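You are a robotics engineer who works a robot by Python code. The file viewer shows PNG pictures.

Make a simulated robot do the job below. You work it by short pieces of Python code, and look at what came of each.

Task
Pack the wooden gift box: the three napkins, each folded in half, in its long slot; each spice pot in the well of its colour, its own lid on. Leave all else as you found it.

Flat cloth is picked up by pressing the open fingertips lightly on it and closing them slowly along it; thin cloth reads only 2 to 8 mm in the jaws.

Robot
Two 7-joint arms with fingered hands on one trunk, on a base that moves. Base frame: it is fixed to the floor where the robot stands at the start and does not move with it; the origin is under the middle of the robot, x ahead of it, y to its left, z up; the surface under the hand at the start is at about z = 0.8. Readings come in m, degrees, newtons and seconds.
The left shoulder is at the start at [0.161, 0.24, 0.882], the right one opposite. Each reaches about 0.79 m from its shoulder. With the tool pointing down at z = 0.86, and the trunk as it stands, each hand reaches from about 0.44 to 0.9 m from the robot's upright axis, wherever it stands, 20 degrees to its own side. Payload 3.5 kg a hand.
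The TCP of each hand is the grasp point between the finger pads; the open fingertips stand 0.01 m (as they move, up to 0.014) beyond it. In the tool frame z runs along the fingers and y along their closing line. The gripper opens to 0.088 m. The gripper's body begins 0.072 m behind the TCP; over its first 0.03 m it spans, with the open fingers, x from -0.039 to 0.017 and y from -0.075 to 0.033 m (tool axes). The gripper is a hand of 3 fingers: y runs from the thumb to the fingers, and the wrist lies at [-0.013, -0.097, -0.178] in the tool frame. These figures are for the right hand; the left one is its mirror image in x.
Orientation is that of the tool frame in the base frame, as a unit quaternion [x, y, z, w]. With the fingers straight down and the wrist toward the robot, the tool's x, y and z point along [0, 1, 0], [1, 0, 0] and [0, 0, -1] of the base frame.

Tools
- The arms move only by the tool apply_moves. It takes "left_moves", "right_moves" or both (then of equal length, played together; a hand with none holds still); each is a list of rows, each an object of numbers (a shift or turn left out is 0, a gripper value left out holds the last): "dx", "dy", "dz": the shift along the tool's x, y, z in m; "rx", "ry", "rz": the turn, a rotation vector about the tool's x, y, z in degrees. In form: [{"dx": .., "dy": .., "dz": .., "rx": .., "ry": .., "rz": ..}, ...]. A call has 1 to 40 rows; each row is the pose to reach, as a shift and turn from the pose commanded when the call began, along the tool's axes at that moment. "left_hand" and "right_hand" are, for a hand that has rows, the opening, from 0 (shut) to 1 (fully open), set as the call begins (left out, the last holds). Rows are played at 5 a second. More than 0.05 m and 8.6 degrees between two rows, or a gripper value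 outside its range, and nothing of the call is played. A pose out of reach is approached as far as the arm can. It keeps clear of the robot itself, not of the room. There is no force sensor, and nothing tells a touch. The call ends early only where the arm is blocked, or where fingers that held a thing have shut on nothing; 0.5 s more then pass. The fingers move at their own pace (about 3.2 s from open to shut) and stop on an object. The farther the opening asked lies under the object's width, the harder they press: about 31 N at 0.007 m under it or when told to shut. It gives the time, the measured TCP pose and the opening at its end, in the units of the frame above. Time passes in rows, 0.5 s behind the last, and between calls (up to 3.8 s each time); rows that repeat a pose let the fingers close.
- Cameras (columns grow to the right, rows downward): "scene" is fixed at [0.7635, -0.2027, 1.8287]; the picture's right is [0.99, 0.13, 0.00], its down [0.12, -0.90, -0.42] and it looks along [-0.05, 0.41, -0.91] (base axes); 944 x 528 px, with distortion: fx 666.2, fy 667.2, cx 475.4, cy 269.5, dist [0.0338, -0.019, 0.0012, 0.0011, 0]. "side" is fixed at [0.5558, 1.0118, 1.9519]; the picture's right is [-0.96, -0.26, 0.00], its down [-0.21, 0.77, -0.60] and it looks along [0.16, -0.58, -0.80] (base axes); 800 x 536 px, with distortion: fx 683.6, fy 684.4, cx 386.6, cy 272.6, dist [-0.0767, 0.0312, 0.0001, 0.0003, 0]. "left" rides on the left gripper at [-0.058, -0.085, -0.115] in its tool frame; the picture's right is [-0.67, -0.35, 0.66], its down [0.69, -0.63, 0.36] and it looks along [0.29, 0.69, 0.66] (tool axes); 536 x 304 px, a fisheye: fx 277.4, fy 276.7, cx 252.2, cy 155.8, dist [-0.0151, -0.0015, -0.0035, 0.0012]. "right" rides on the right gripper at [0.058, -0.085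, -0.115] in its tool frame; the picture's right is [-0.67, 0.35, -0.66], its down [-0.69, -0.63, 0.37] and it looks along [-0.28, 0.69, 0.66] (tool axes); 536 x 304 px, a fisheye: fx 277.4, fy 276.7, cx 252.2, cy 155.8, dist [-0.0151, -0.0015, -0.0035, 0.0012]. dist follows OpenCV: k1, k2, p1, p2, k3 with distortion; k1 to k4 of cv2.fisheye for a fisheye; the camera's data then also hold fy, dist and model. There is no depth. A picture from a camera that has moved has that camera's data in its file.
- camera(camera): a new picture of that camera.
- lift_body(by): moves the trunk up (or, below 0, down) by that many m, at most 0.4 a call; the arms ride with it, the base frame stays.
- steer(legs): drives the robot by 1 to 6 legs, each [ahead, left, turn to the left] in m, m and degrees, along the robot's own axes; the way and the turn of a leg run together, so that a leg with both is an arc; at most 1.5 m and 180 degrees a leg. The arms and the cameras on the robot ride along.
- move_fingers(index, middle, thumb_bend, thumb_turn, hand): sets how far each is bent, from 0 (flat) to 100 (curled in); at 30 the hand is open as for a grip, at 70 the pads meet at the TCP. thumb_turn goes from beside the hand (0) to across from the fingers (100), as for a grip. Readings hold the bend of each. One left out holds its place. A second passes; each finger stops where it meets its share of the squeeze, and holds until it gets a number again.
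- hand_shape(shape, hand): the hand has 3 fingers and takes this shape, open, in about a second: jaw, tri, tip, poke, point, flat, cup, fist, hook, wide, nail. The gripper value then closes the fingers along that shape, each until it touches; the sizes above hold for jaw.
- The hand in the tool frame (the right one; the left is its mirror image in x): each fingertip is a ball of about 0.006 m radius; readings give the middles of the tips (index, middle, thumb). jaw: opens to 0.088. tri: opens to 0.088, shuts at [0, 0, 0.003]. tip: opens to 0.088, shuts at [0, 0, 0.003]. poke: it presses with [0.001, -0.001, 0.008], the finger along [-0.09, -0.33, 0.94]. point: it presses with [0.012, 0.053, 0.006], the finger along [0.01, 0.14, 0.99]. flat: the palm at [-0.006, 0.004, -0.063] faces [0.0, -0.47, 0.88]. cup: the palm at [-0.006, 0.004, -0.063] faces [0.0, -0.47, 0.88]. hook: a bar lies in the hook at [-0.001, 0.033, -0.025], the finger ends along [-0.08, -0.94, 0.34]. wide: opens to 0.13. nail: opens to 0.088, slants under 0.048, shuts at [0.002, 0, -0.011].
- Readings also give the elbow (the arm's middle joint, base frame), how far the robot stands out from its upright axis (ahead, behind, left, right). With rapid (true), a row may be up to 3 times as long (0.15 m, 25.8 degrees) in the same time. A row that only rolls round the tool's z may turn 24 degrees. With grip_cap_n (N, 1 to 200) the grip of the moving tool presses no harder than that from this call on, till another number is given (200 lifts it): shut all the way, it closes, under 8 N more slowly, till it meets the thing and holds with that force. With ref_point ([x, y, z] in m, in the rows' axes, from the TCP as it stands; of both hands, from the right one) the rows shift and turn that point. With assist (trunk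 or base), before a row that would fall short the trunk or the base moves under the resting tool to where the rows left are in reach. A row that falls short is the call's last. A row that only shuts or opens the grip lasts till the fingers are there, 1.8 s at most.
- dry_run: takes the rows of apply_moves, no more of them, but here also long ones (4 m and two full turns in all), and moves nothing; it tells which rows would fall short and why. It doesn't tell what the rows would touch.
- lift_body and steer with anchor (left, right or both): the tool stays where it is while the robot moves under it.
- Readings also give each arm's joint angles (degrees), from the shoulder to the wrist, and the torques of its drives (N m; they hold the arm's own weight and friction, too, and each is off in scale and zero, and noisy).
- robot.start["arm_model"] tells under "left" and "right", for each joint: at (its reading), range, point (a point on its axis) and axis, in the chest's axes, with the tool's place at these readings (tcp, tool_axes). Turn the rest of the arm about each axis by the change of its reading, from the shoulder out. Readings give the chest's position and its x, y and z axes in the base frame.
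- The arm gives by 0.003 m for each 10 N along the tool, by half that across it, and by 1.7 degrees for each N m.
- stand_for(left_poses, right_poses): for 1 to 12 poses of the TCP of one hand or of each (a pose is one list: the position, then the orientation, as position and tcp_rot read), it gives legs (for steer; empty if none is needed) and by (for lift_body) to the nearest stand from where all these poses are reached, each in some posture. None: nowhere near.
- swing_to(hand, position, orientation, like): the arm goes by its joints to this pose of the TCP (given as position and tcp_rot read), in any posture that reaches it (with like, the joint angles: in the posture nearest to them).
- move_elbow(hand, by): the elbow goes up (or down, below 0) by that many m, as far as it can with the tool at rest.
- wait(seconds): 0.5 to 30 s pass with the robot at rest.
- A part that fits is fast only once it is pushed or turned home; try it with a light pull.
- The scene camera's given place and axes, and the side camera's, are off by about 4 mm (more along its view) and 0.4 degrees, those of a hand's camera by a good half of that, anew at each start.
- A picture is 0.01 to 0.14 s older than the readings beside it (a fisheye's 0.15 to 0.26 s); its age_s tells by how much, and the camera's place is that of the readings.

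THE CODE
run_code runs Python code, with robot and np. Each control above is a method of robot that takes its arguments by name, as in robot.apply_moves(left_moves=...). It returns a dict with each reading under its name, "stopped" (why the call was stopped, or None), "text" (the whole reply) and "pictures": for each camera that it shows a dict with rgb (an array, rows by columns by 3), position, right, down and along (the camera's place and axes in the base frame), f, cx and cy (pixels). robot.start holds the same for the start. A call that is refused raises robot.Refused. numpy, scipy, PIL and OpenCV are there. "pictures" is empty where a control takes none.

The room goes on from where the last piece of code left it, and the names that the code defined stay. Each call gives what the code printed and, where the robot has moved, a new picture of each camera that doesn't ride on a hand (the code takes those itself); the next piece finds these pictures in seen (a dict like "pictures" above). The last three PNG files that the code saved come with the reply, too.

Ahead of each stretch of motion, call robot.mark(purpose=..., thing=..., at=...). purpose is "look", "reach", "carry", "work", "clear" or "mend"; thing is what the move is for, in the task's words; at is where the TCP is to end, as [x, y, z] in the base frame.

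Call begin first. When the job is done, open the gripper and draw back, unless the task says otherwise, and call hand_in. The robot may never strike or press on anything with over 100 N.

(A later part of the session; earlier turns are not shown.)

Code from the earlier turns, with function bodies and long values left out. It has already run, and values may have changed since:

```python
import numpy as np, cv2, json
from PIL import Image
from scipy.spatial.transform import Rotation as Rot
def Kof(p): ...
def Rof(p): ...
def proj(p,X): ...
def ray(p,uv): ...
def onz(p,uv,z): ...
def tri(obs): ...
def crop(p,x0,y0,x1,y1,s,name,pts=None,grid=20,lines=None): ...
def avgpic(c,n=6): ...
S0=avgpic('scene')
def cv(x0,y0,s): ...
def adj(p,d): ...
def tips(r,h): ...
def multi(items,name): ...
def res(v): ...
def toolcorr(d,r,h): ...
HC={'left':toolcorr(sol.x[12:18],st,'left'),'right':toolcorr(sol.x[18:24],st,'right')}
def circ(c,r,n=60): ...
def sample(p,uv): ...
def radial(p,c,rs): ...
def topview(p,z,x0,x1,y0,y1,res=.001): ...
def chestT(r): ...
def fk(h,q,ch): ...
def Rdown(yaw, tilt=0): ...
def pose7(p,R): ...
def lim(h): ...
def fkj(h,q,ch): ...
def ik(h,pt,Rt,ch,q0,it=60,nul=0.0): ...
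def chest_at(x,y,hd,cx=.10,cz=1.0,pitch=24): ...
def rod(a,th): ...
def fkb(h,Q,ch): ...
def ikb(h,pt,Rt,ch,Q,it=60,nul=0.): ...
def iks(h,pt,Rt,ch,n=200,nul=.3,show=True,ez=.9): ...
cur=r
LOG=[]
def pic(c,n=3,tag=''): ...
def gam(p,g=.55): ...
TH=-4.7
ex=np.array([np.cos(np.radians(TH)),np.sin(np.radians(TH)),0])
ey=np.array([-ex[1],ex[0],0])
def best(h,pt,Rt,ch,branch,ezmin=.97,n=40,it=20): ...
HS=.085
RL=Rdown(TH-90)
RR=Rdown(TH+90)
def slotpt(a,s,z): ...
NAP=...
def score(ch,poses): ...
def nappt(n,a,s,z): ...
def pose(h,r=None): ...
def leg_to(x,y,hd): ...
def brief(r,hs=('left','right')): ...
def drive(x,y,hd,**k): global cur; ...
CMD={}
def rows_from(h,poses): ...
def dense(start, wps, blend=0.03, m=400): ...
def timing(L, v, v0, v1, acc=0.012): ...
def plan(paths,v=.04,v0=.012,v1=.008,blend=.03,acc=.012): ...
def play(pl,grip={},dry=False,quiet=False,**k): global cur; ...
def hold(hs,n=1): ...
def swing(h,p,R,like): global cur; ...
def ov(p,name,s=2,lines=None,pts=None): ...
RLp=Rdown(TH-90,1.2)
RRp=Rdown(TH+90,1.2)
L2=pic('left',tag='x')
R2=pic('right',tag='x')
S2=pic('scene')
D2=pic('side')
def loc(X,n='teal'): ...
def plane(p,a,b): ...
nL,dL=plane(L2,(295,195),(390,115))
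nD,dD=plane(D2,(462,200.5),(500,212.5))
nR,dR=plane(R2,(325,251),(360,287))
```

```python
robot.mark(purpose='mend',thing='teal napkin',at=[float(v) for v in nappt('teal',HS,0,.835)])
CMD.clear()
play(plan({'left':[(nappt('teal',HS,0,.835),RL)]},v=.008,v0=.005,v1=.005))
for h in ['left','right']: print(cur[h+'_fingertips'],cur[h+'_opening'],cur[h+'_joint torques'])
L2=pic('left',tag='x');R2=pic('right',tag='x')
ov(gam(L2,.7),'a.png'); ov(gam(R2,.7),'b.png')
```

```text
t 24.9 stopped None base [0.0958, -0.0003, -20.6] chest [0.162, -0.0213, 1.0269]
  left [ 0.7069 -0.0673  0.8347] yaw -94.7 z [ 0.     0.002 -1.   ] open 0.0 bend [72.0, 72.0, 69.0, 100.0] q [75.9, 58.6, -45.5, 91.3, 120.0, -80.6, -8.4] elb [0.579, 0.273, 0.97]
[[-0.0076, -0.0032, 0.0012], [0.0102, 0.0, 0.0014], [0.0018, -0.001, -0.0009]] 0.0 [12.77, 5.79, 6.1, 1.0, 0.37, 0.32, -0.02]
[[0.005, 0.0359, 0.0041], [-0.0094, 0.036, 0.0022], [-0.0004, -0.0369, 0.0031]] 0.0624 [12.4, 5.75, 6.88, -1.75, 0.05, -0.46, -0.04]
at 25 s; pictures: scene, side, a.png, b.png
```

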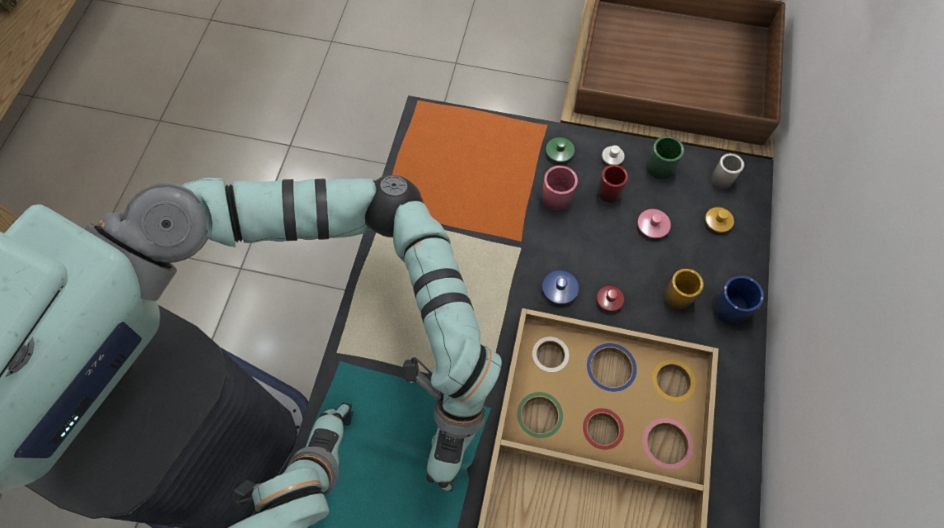

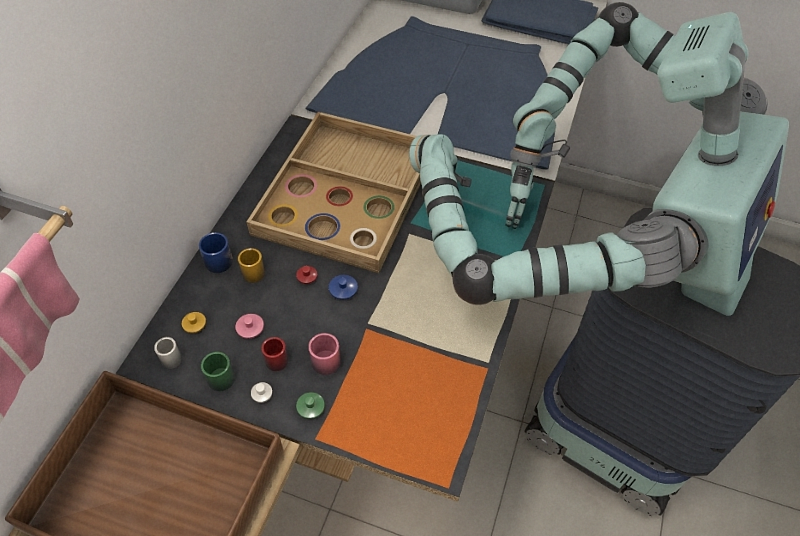

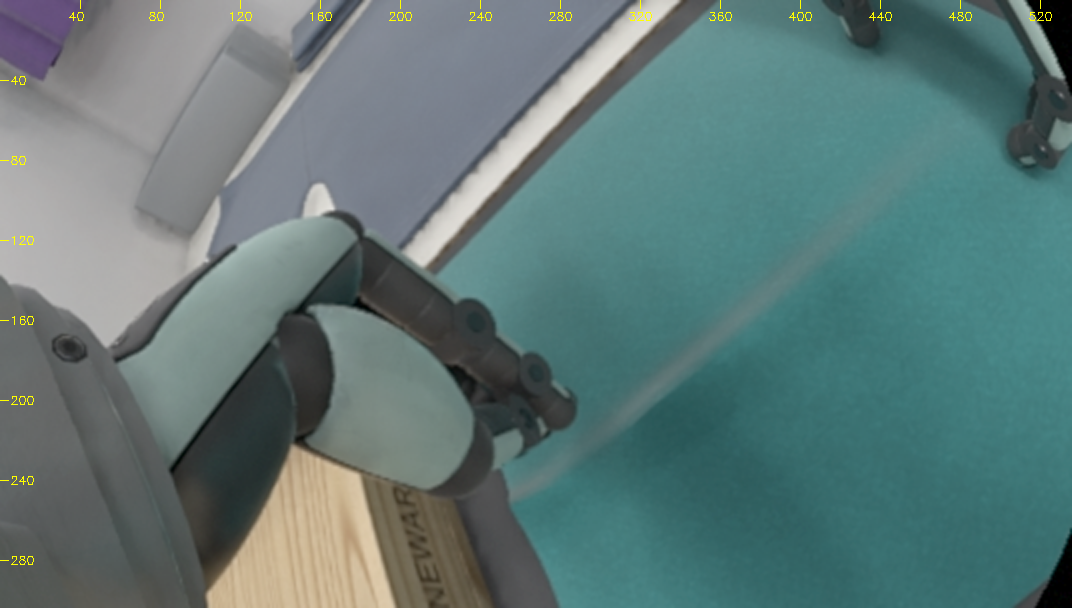

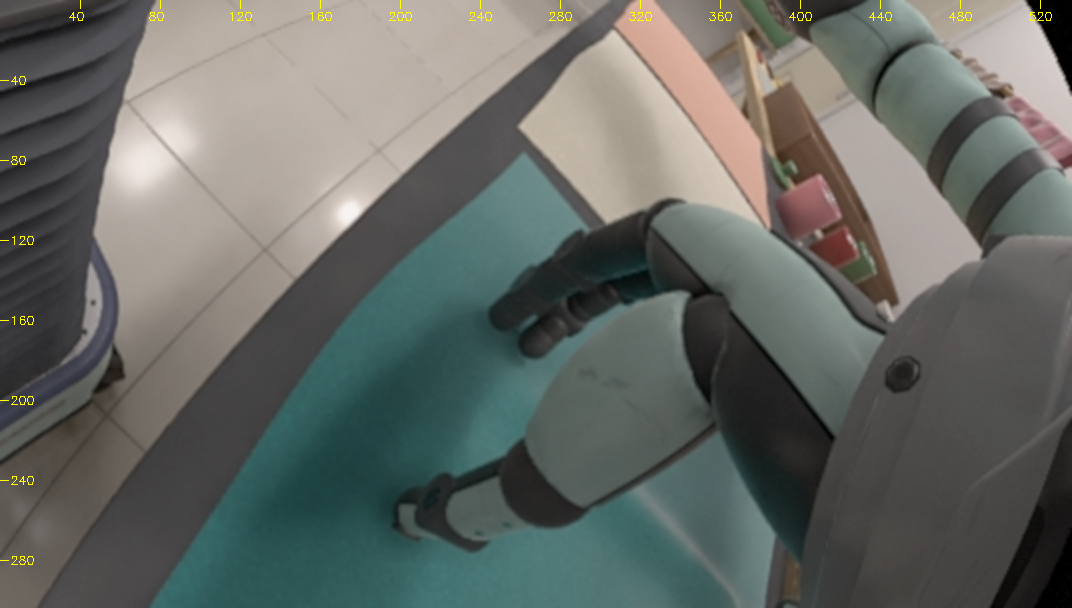

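```python
def fing(h,**k):
    global cur
    cur=robot.move_fingers(hand=h,**k); info(h)
def info(h):
    print(h,'t',cur['clock'],cur['stopped'],cur[h+'_position'],'open',cur[h+'_opening'],cur[h+'_bend'],'tips',loc(tips(cur,h),NN).tolist(),'tq',cur[h+'_joint torques'][:4])
NN='teal'
robot.mark(purpose='mend',thing='teal napkin',at=[float(v) for v in nappt('teal',-HS,0,.809)])
fing('right',index=54,middle=54,thumb_bend=54)
print(cur['text'])
L2=pic('left',tag='x');R2=pic('right',tag='x')
ov(gam(L2,.7),'a.png'); ov(gam(R2,.7),'b.png')
```

```text
right t 26.3 None [0.5379, -0.0524, 0.8102] open 0.037 [53.0, 54.0, 50.0, 100.0] tips [[-0.0901, 0.0253, 0.8063], [-0.076, 0.0255, 0.8077], [-0.0857, -0.0269, 0.8081]] tq [12.04, 5.31, 7.26, -1.62]
clock: 26.3
left_position: [0.7069, -0.0674, 0.8345]
left_tcp_rot: [0.999, -0.041, 0.0, -0.001]
left_opening: 0.0
left_shape: jaw
left_bend: [72.0, 71.0, 67.0, 100.0]
left_fingertips: [[-0.0045, -0.0041, 0.0014], [0.0095, 0.0034, 0.0037], [0.0049, -0.0023, -0.0019]]
left_joint angles: [75.9, 58.6, -45.5, 91.3, 120.0, -80.6, -8.4]
left_joint torques: [13.11, 5.74, 6.06, 1.18, 0.37, 0.27, 0.0]
left_elbow: [0.579, 0.273, 0.97]
right_position: [0.5379, -0.0524, 0.8102]
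right_tcp_rot: [0.042, 0.999, 0.005, 0.0]
right_opening: 0.037
right_shape: fingers
right_bend: [53.0, 54.0, 50.0, 100.0]
right_fingertips: [[0.0052, 0.0241, 0.0041], [-0.0089, 0.0243, 0.0027], [0.0007, -0.0281, 0.0018]]
right_joint angles: [121.8, 33.7, -103.5, 100.6, -59.1, 33.2, 132.9]
right_joint torques: [12.04, 5.31, 7.26, -1.62, 0.21, -0.49, -0.05]
right_elbow: [0.405, -0.372, 1.117]
trunk travel left (down, up): [-0.115, 0.339]
robot x, y, heading: [0.0958, -0.0003, -20.6]
stands out: [0.63, 0.26, 0.5, 0.31]
chest position: [0.1621, -0.0216, 1.0269]
chest axes: [[0.893, -0.3334, -0.3023], [0.3495, 0.9369, -0.0007], [0.2835, -0.105, 0.9532]]
at 26 s; pictures: scene, side, a.png, b.png
```

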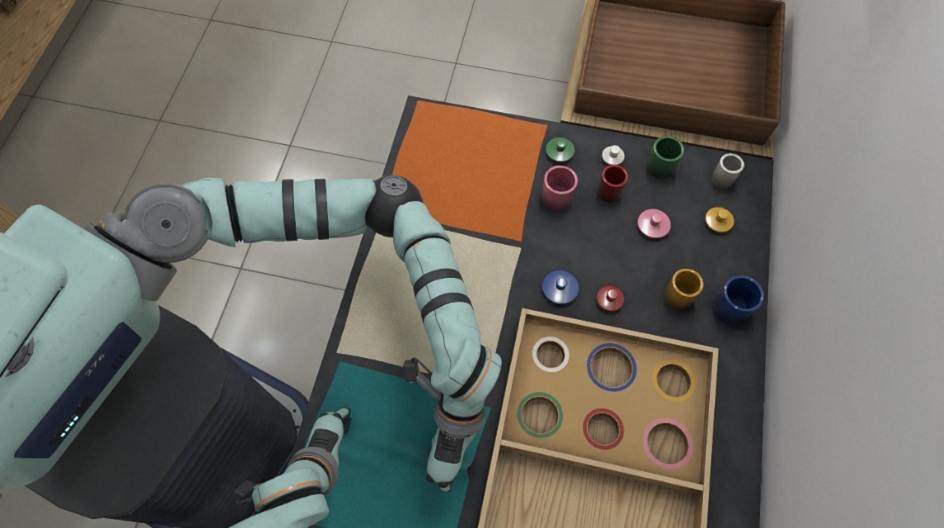

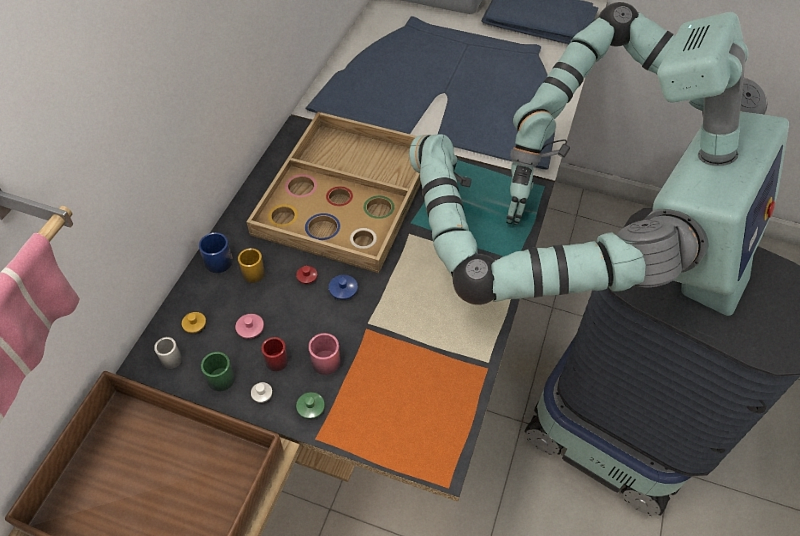

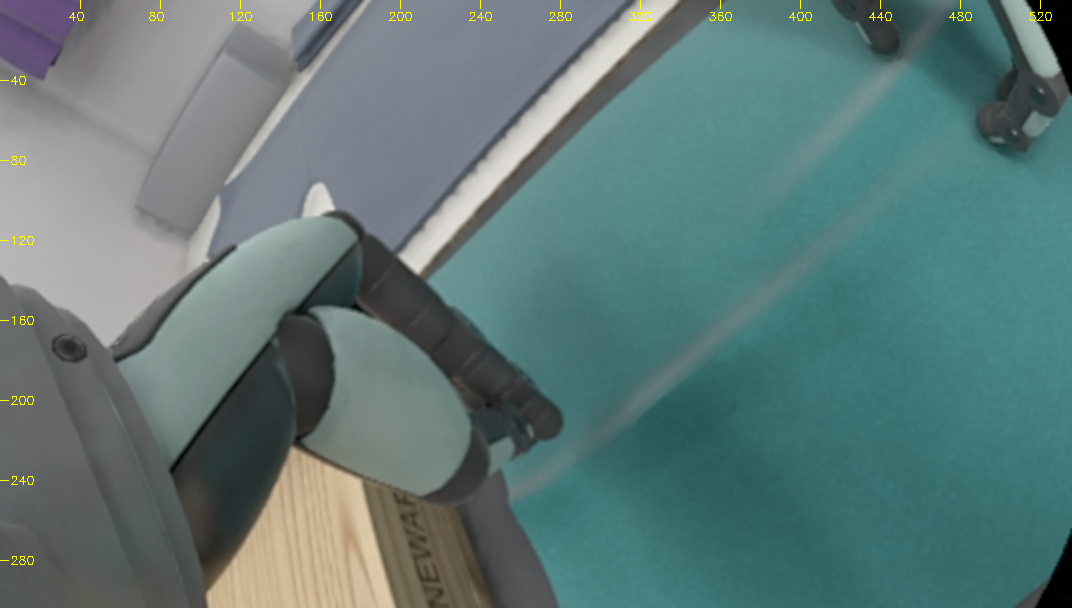

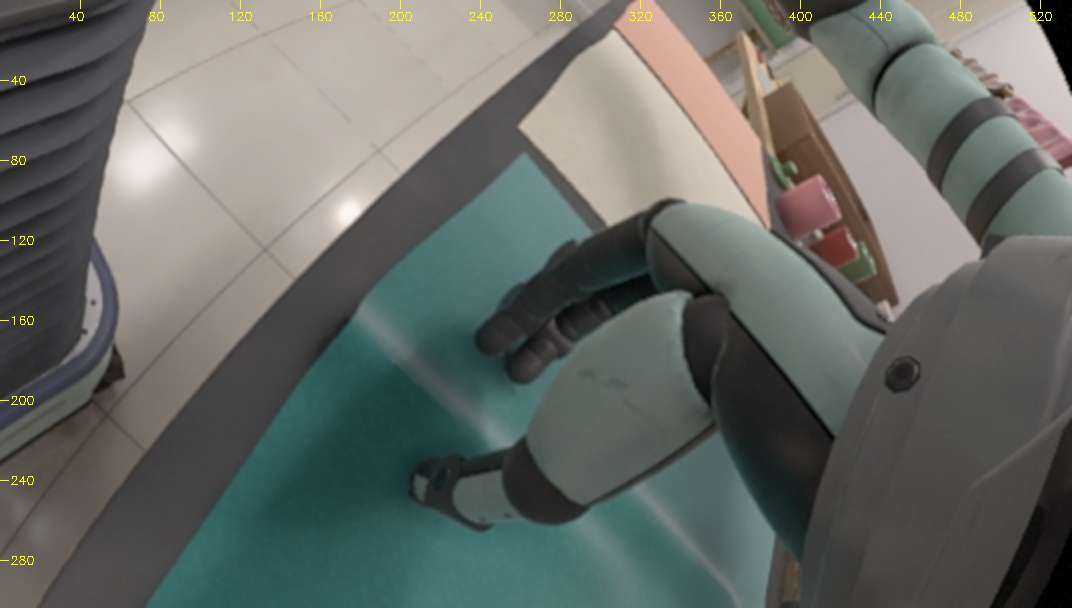

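```python
CMD.clear()
p,R=pose('right')
play({'right':[(p+[0,0,-.0007],Rdown(TH+90,-.5)),(p+[0,0,-.0014],Rdown(TH+90,-1.6))]},quiet=True); info('right'); print(cur['right_joint torques'])
fing('right',index=62,middle=62); print(cur['right_joint torques'],cur['right_fingertips'])
L2=pic('left',tag='x');R2=pic('right',tag='x')
ov(gam(L2,.7),'a.png'); ov(gam(R2,.7),'b.png')
```

```text
right t 27.2 None [0.5378, -0.0518, 0.8106] open 0.0343 [54.0, 54.0, 52.0, 100.0] tips [[-0.0902, 0.0257, 0.8059], [-0.0761, 0.026, 0.8074], [-0.0858, -0.0231, 0.8099]] tq [10.49, 6.02, 5.23, -1.46]
[10.49, 6.02, 5.23, -1.46, -0.12, 0.13, -0.14]
right t 28.3 None [0.5378, -0.0507, 0.8113] open 0.0307 [56.0, 62.0, 52.0, 100.0] tips [[-0.0897, 0.0239, 0.8067], [-0.0761, 0.0178, 0.808], [-0.0859, -0.022, 0.8105]] tq [10.28, 6.59, 3.26, -1.56]
[10.28, 6.59, 3.26, -1.56, -0.41, 0.85, -0.2] [[0.0046, 0.0211, 0.0042], [-0.009, 0.015, 0.0031], [0.0007, -0.0248, 0.0012]]
at 28 s; pictures: scene, side, a.png, b.png
```

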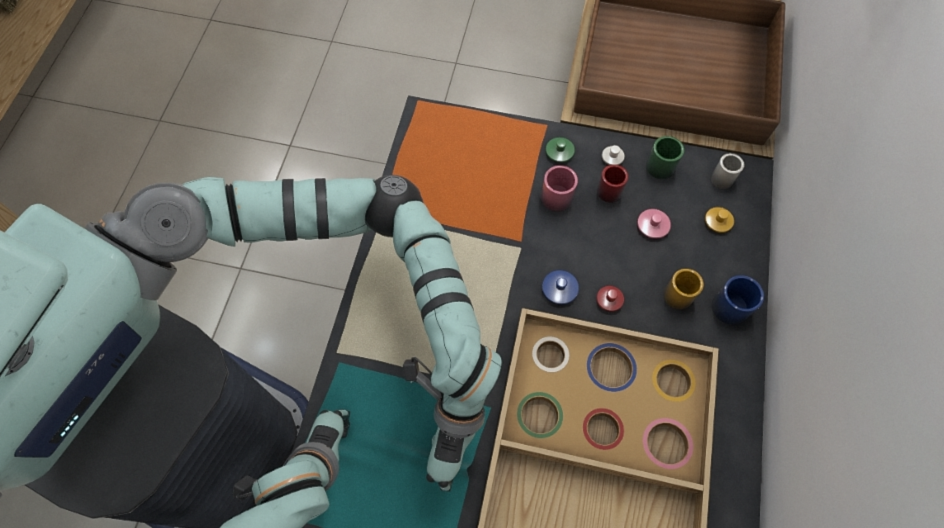

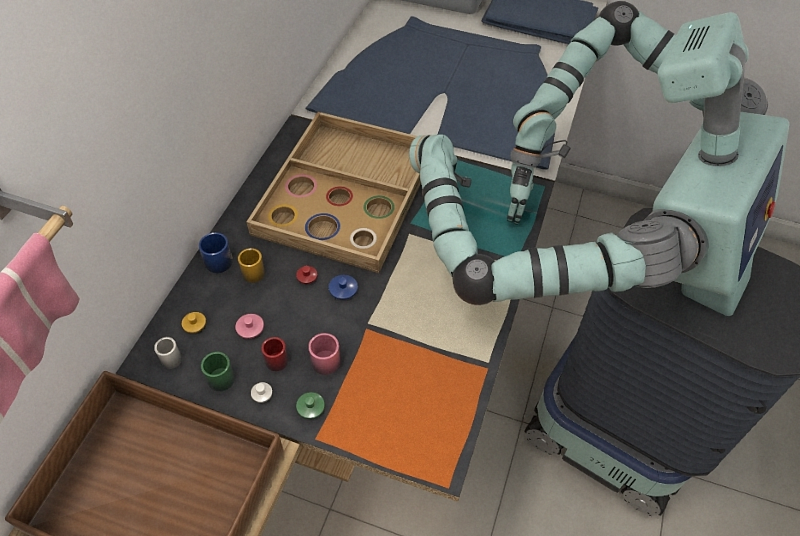

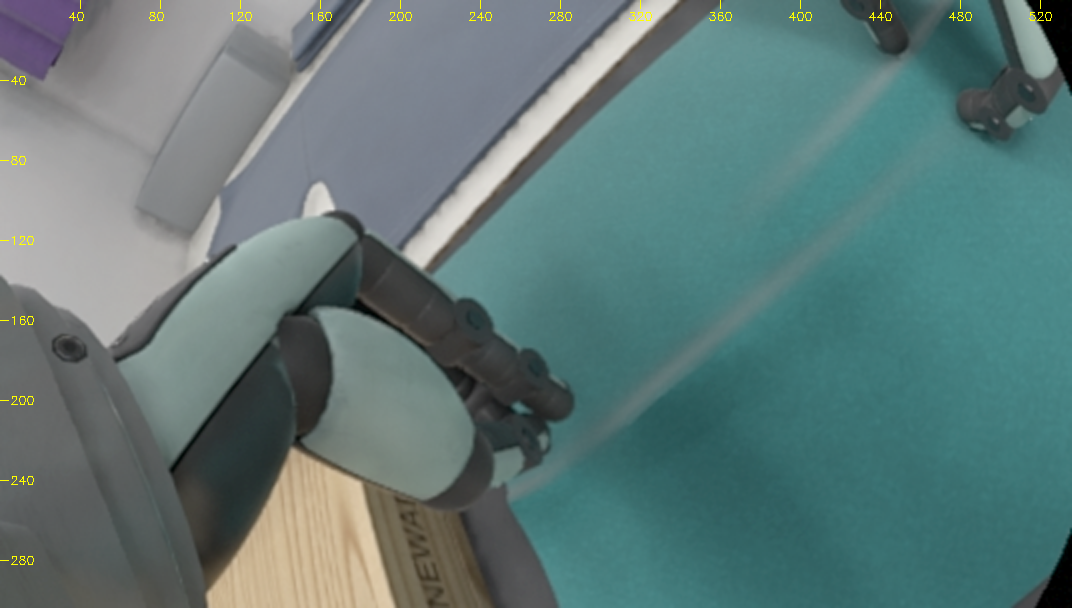

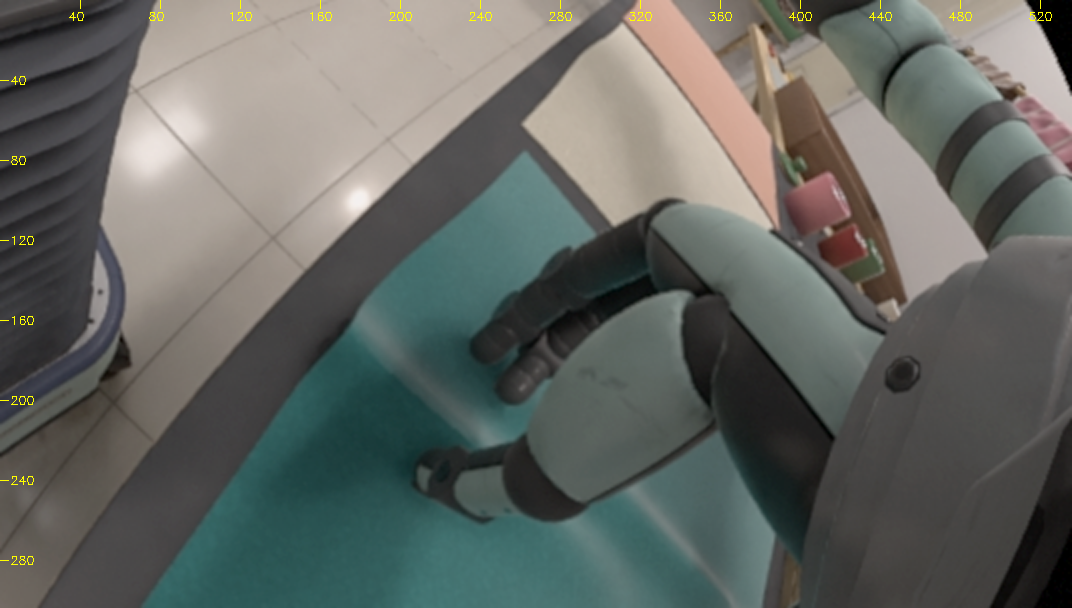

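```python
def fix(e):
    c=e['cam']; R=Rot.from_quat(e['r'][c+'_tcp_rot']).as_matrix(); d=HC[c]; return adj(e['raw'],np.r_[R@d[:3],R@d[3:]])
rs_=[e for e in LOG if e['cam']=='right'][-5:]
ims=[topview(gam(fix(e),.7),.801,.47,.60,-.16,.11,.0004) for e in rs_]
print([e['r']['clock'] for e in rs_])
Image.fromarray(np.vstack([np.hstack(ims[:2]),np.hstack(ims[2:4]),np.hstack([ims[4],ims[4]*0])])).save('a.png')
S3=pic('scene',6)
multi([(gam(S0,.7),270,340,510,528,3),(gam(S3,.7),270,340,510,528,3)],'b.png')
L2=pic('left',8,tag='x')
crop(gam(L2,.7),380,0,536,110,8,'c.png',pts=proj(L2,tips(cur,'right')))
```

```text
[12.8, 21.2, 24.9, 26.3, 28.3]
at 28 s; pictures: a.png, b.png, c.png
```

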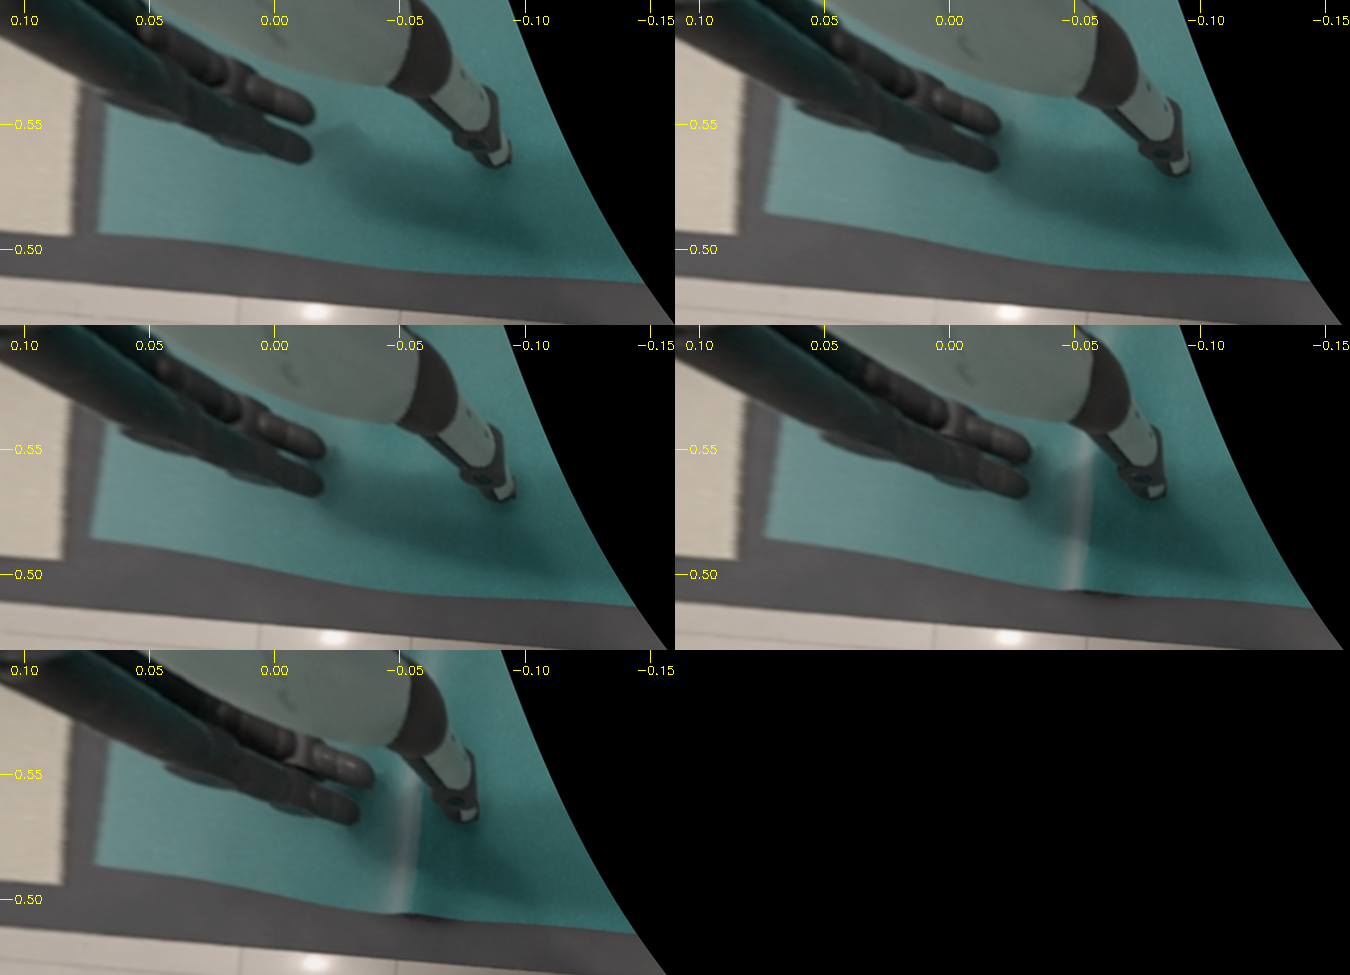

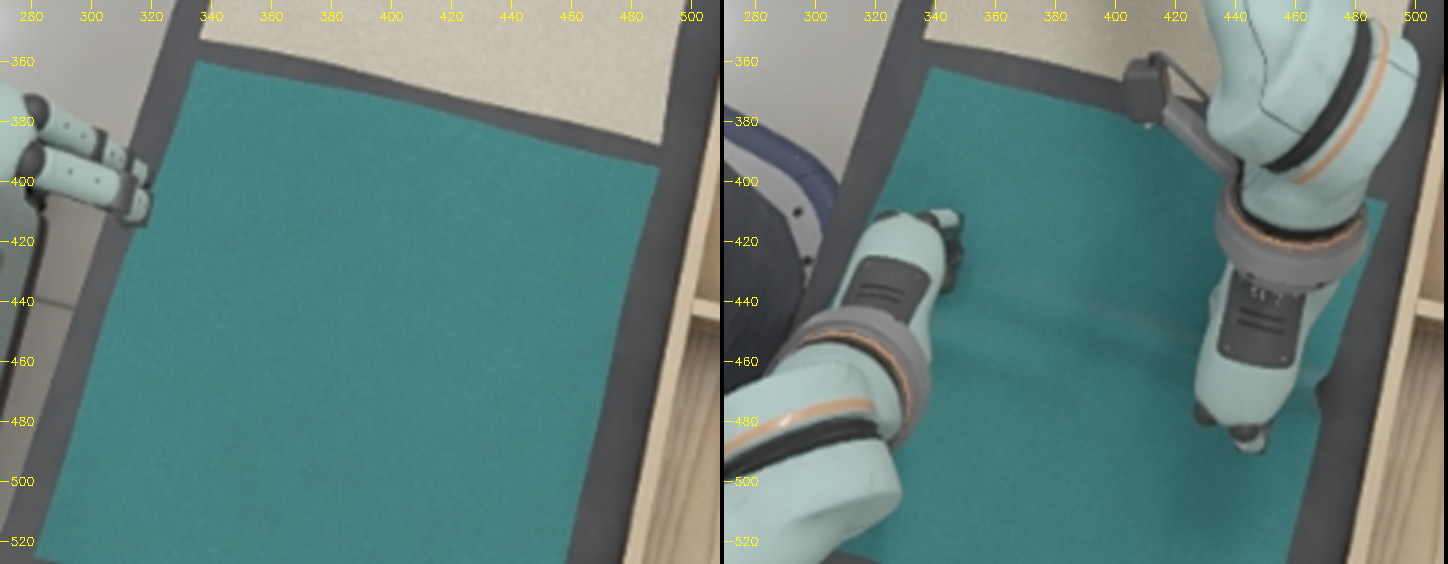

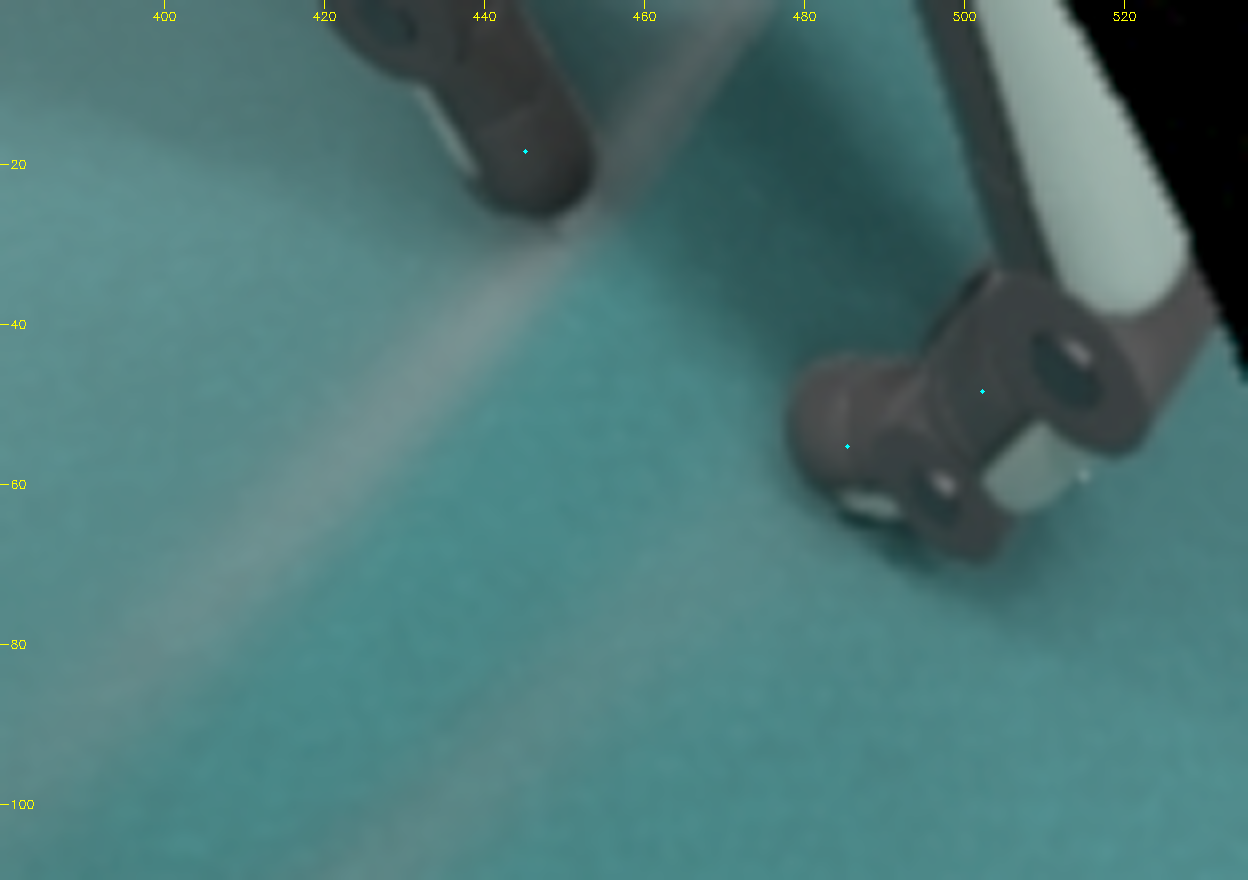

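```python
fing('right',index=70,middle=66); print(cur['right_joint torques'],cur['right_fingertips'])
L2=pic('left',5,tag='x');R2=pic('right',tag='x')
crop(gam(L2,.7),380,0,536,110,6,'a.png',pts=proj(L2,tips(cur,'right'))); ov(gam(R2,.7),'b.png')
Image.fromarray(topview(gam(R2,.7),.801,.47,.60,-.16,.11,.0004)).save('c.png')
```

```text
right t 29.2 None [0.5378, -0.051, 0.8111] open 0.0211 [64.0, 66.0, 55.0, 100.0] tips [[-0.0908, 0.0134, 0.8064], [-0.076, 0.0123, 0.8076], [-0.0859, -0.0223, 0.8104]] tq [10.89, 5.91, 3.26, -1.8]
[10.89, 5.91, 3.26, -1.8, -0.47, 0.74, -0.16] [[0.0057, 0.0109, 0.0045], [-0.0091, 0.0099, 0.0033], [0.0007, -0.0248, 0.0012]]
at 29 s; pictures: scene, side, a.png, b.png, c.png
```

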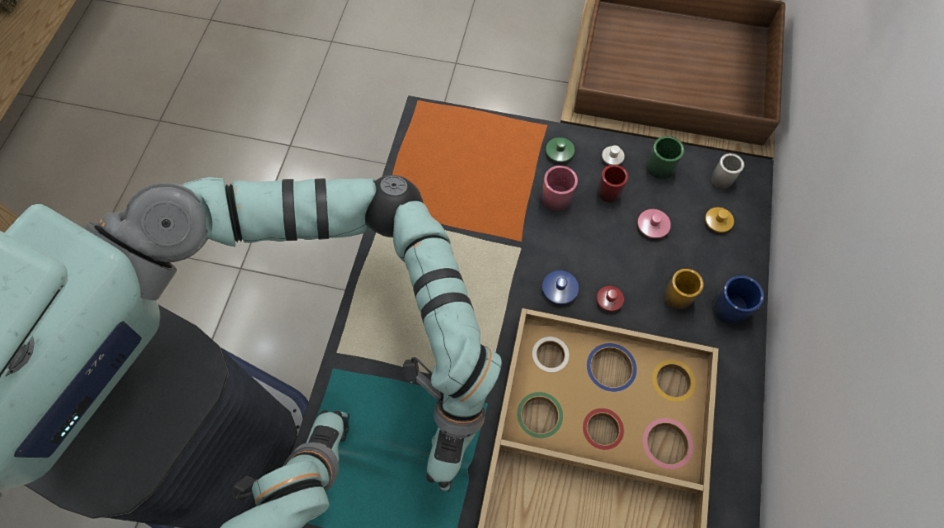

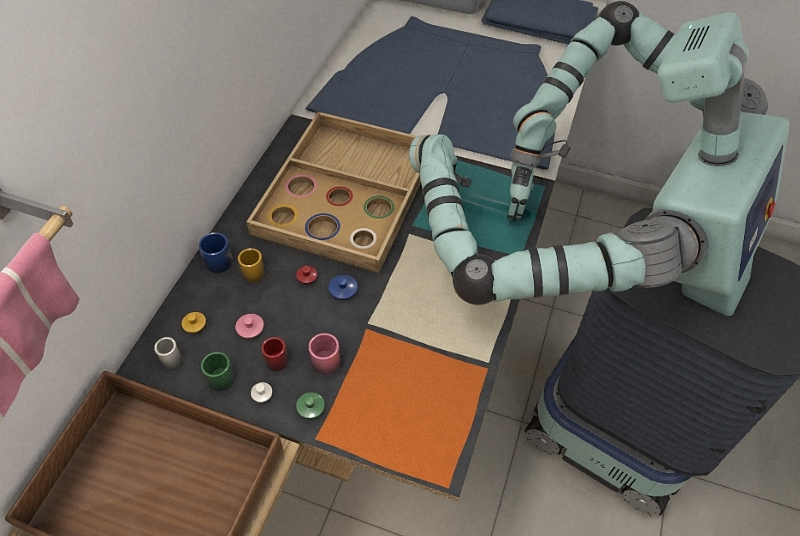

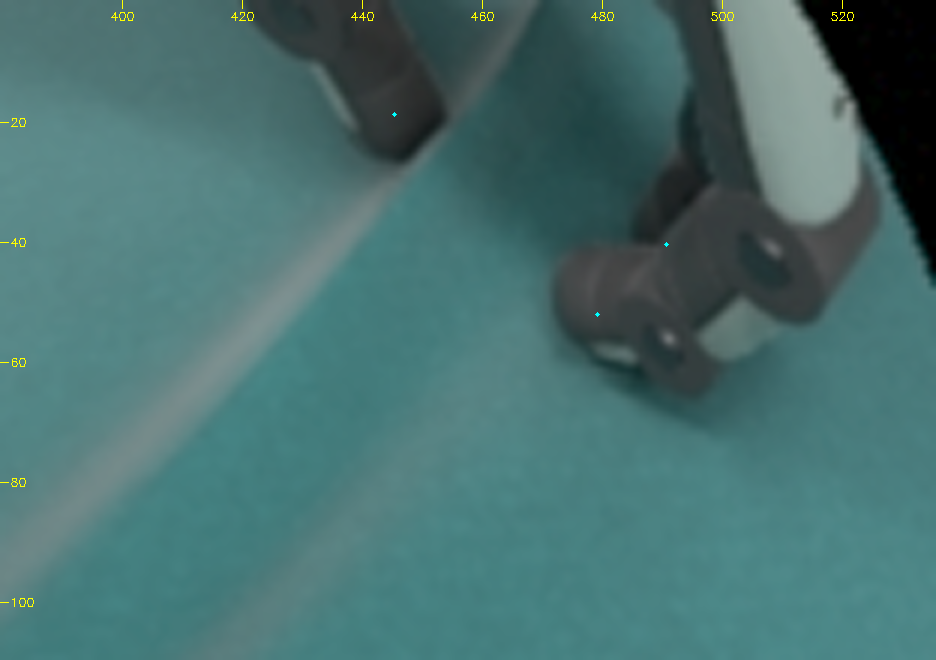

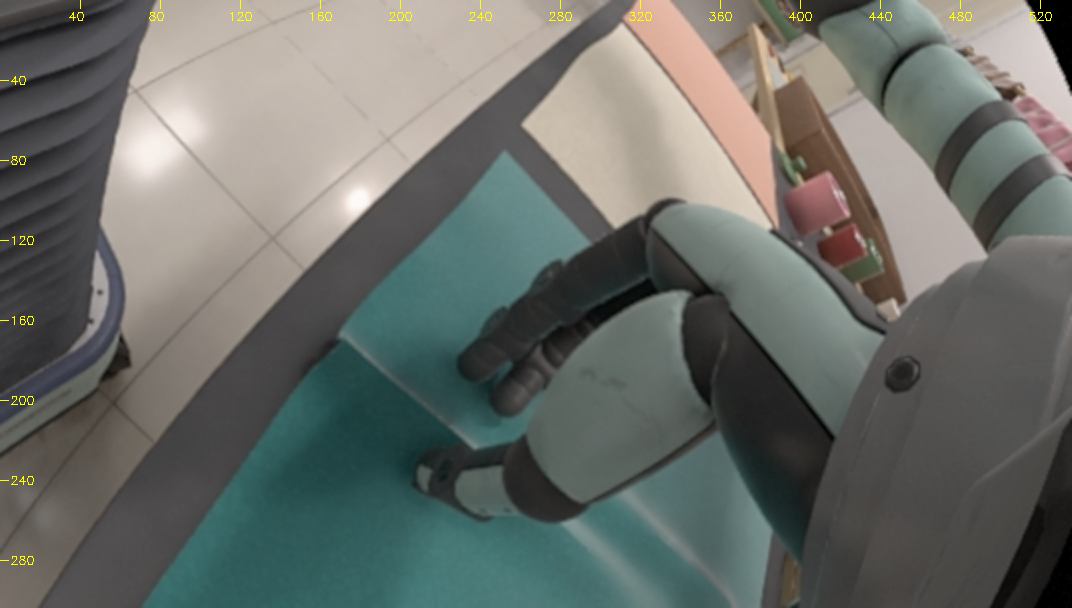

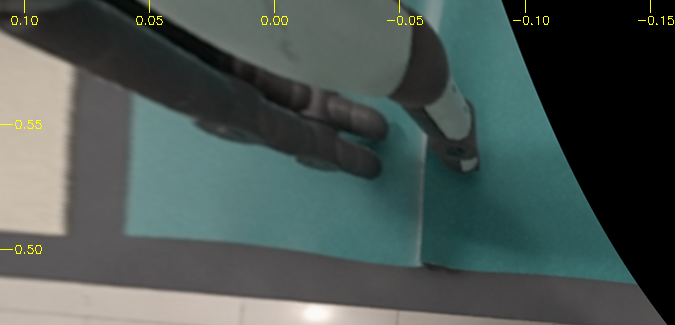

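```python
fing('right',index=75,middle=72,thumb_bend=71); print(cur['right_joint torques'],cur['right_fingertips'])
L2=pic('left',5,tag='x');R2=pic('right',tag='x')
crop(gam(L2,.7),380,0,536,110,6,'a.png',pts=proj(L2,tips(cur,'right'))); crop(gam(R2,.7),130,120,350,304,5,'b.png')
```

```text
right t 30.1 None [0.5384, -0.053, 0.8108] open 0.0023 [72.0, 72.0, 70.0, 100.0] tips [[-0.0893, 0.0043, 0.811], [-0.0758, 0.0032, 0.811], [-0.0869, -0.0142, 0.8068]] tq [10.76, 3.17, 5.47, -1.29]
[10.76, 3.17, 5.47, -1.29, 0.09, -0.39, -0.04] [[0.0049, 0.0037, -0.0003], [-0.0086, 0.0026, -0.0002], [0.0025, -0.0147, 0.0044]]
at 30 s; pictures: scene, side, a.png, b.png
```

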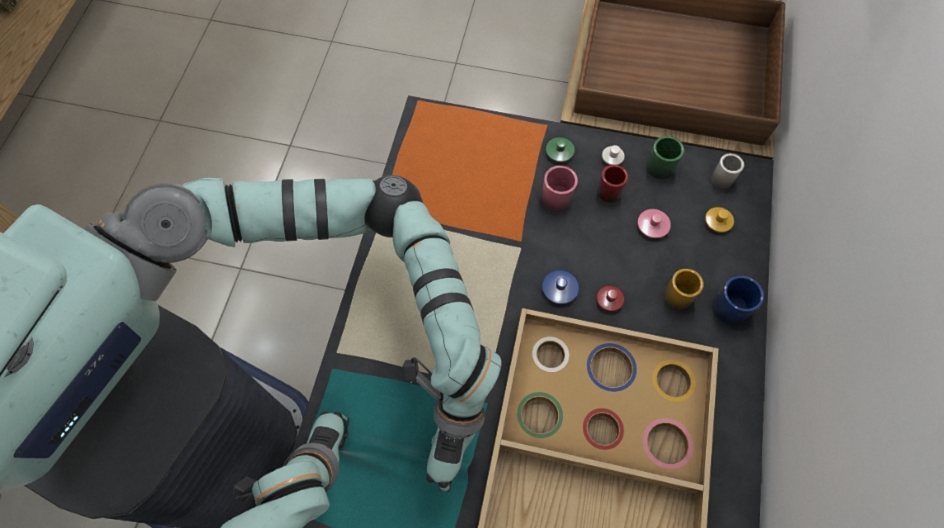

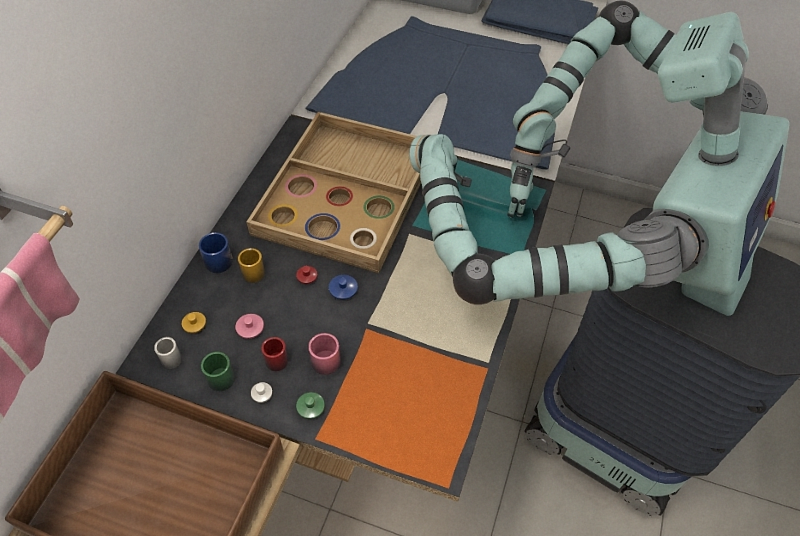

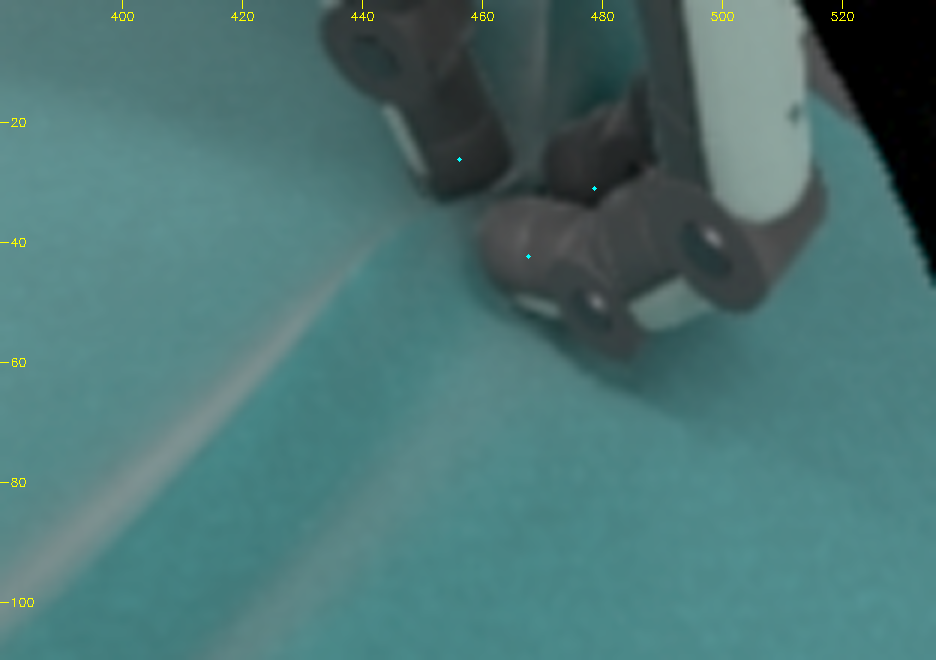

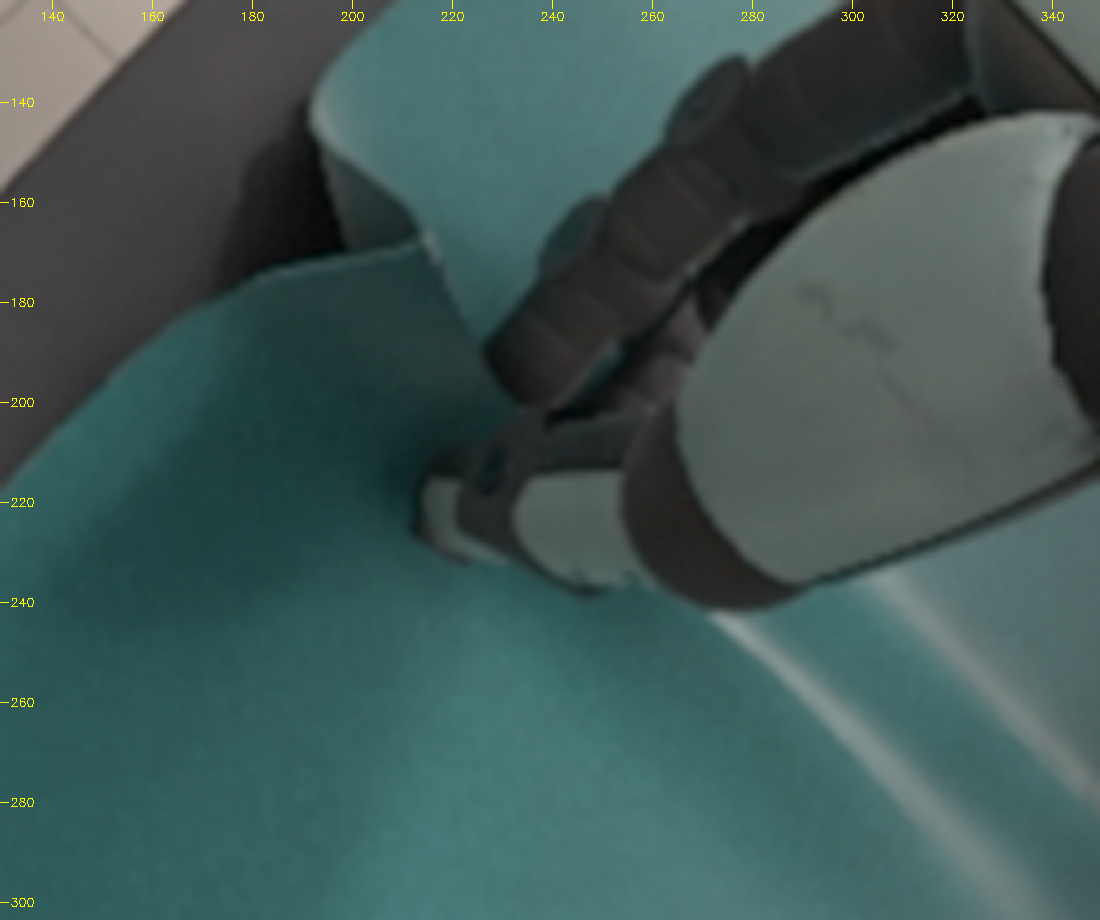

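```python
CMD.clear()
play(plan({'right':[(nappt('teal',-HS,0,.835),RR)]},v=.008,v0=.003,v1=.005),quiet=True); info('right'); print(cur['right_fingertips'])
L2=pic('left',5,tag='x');R2=pic('right',tag='x')
ov(gam(L2,.7),'a.png'); ov(gam(R2,.7),'b.png')
```

```text
right t 31.2 None [0.5375, -0.0525, 0.8326] open 0.0 [73.0, 72.0, 70.0, 100.0] tips [[-0.0901, 0.0017, 0.8335], [-0.0767, 0.0036, 0.8328], [-0.087, -0.0099, 0.8286]] tq [11.98, 6.67, 7.85, -1.82]
[[0.0048, 0.0007, -0.0009], [-0.0086, 0.0026, -0.0002], [0.0017, -0.0109, 0.004]]
at 31 s; pictures: scene, side, a.png, b.png
```

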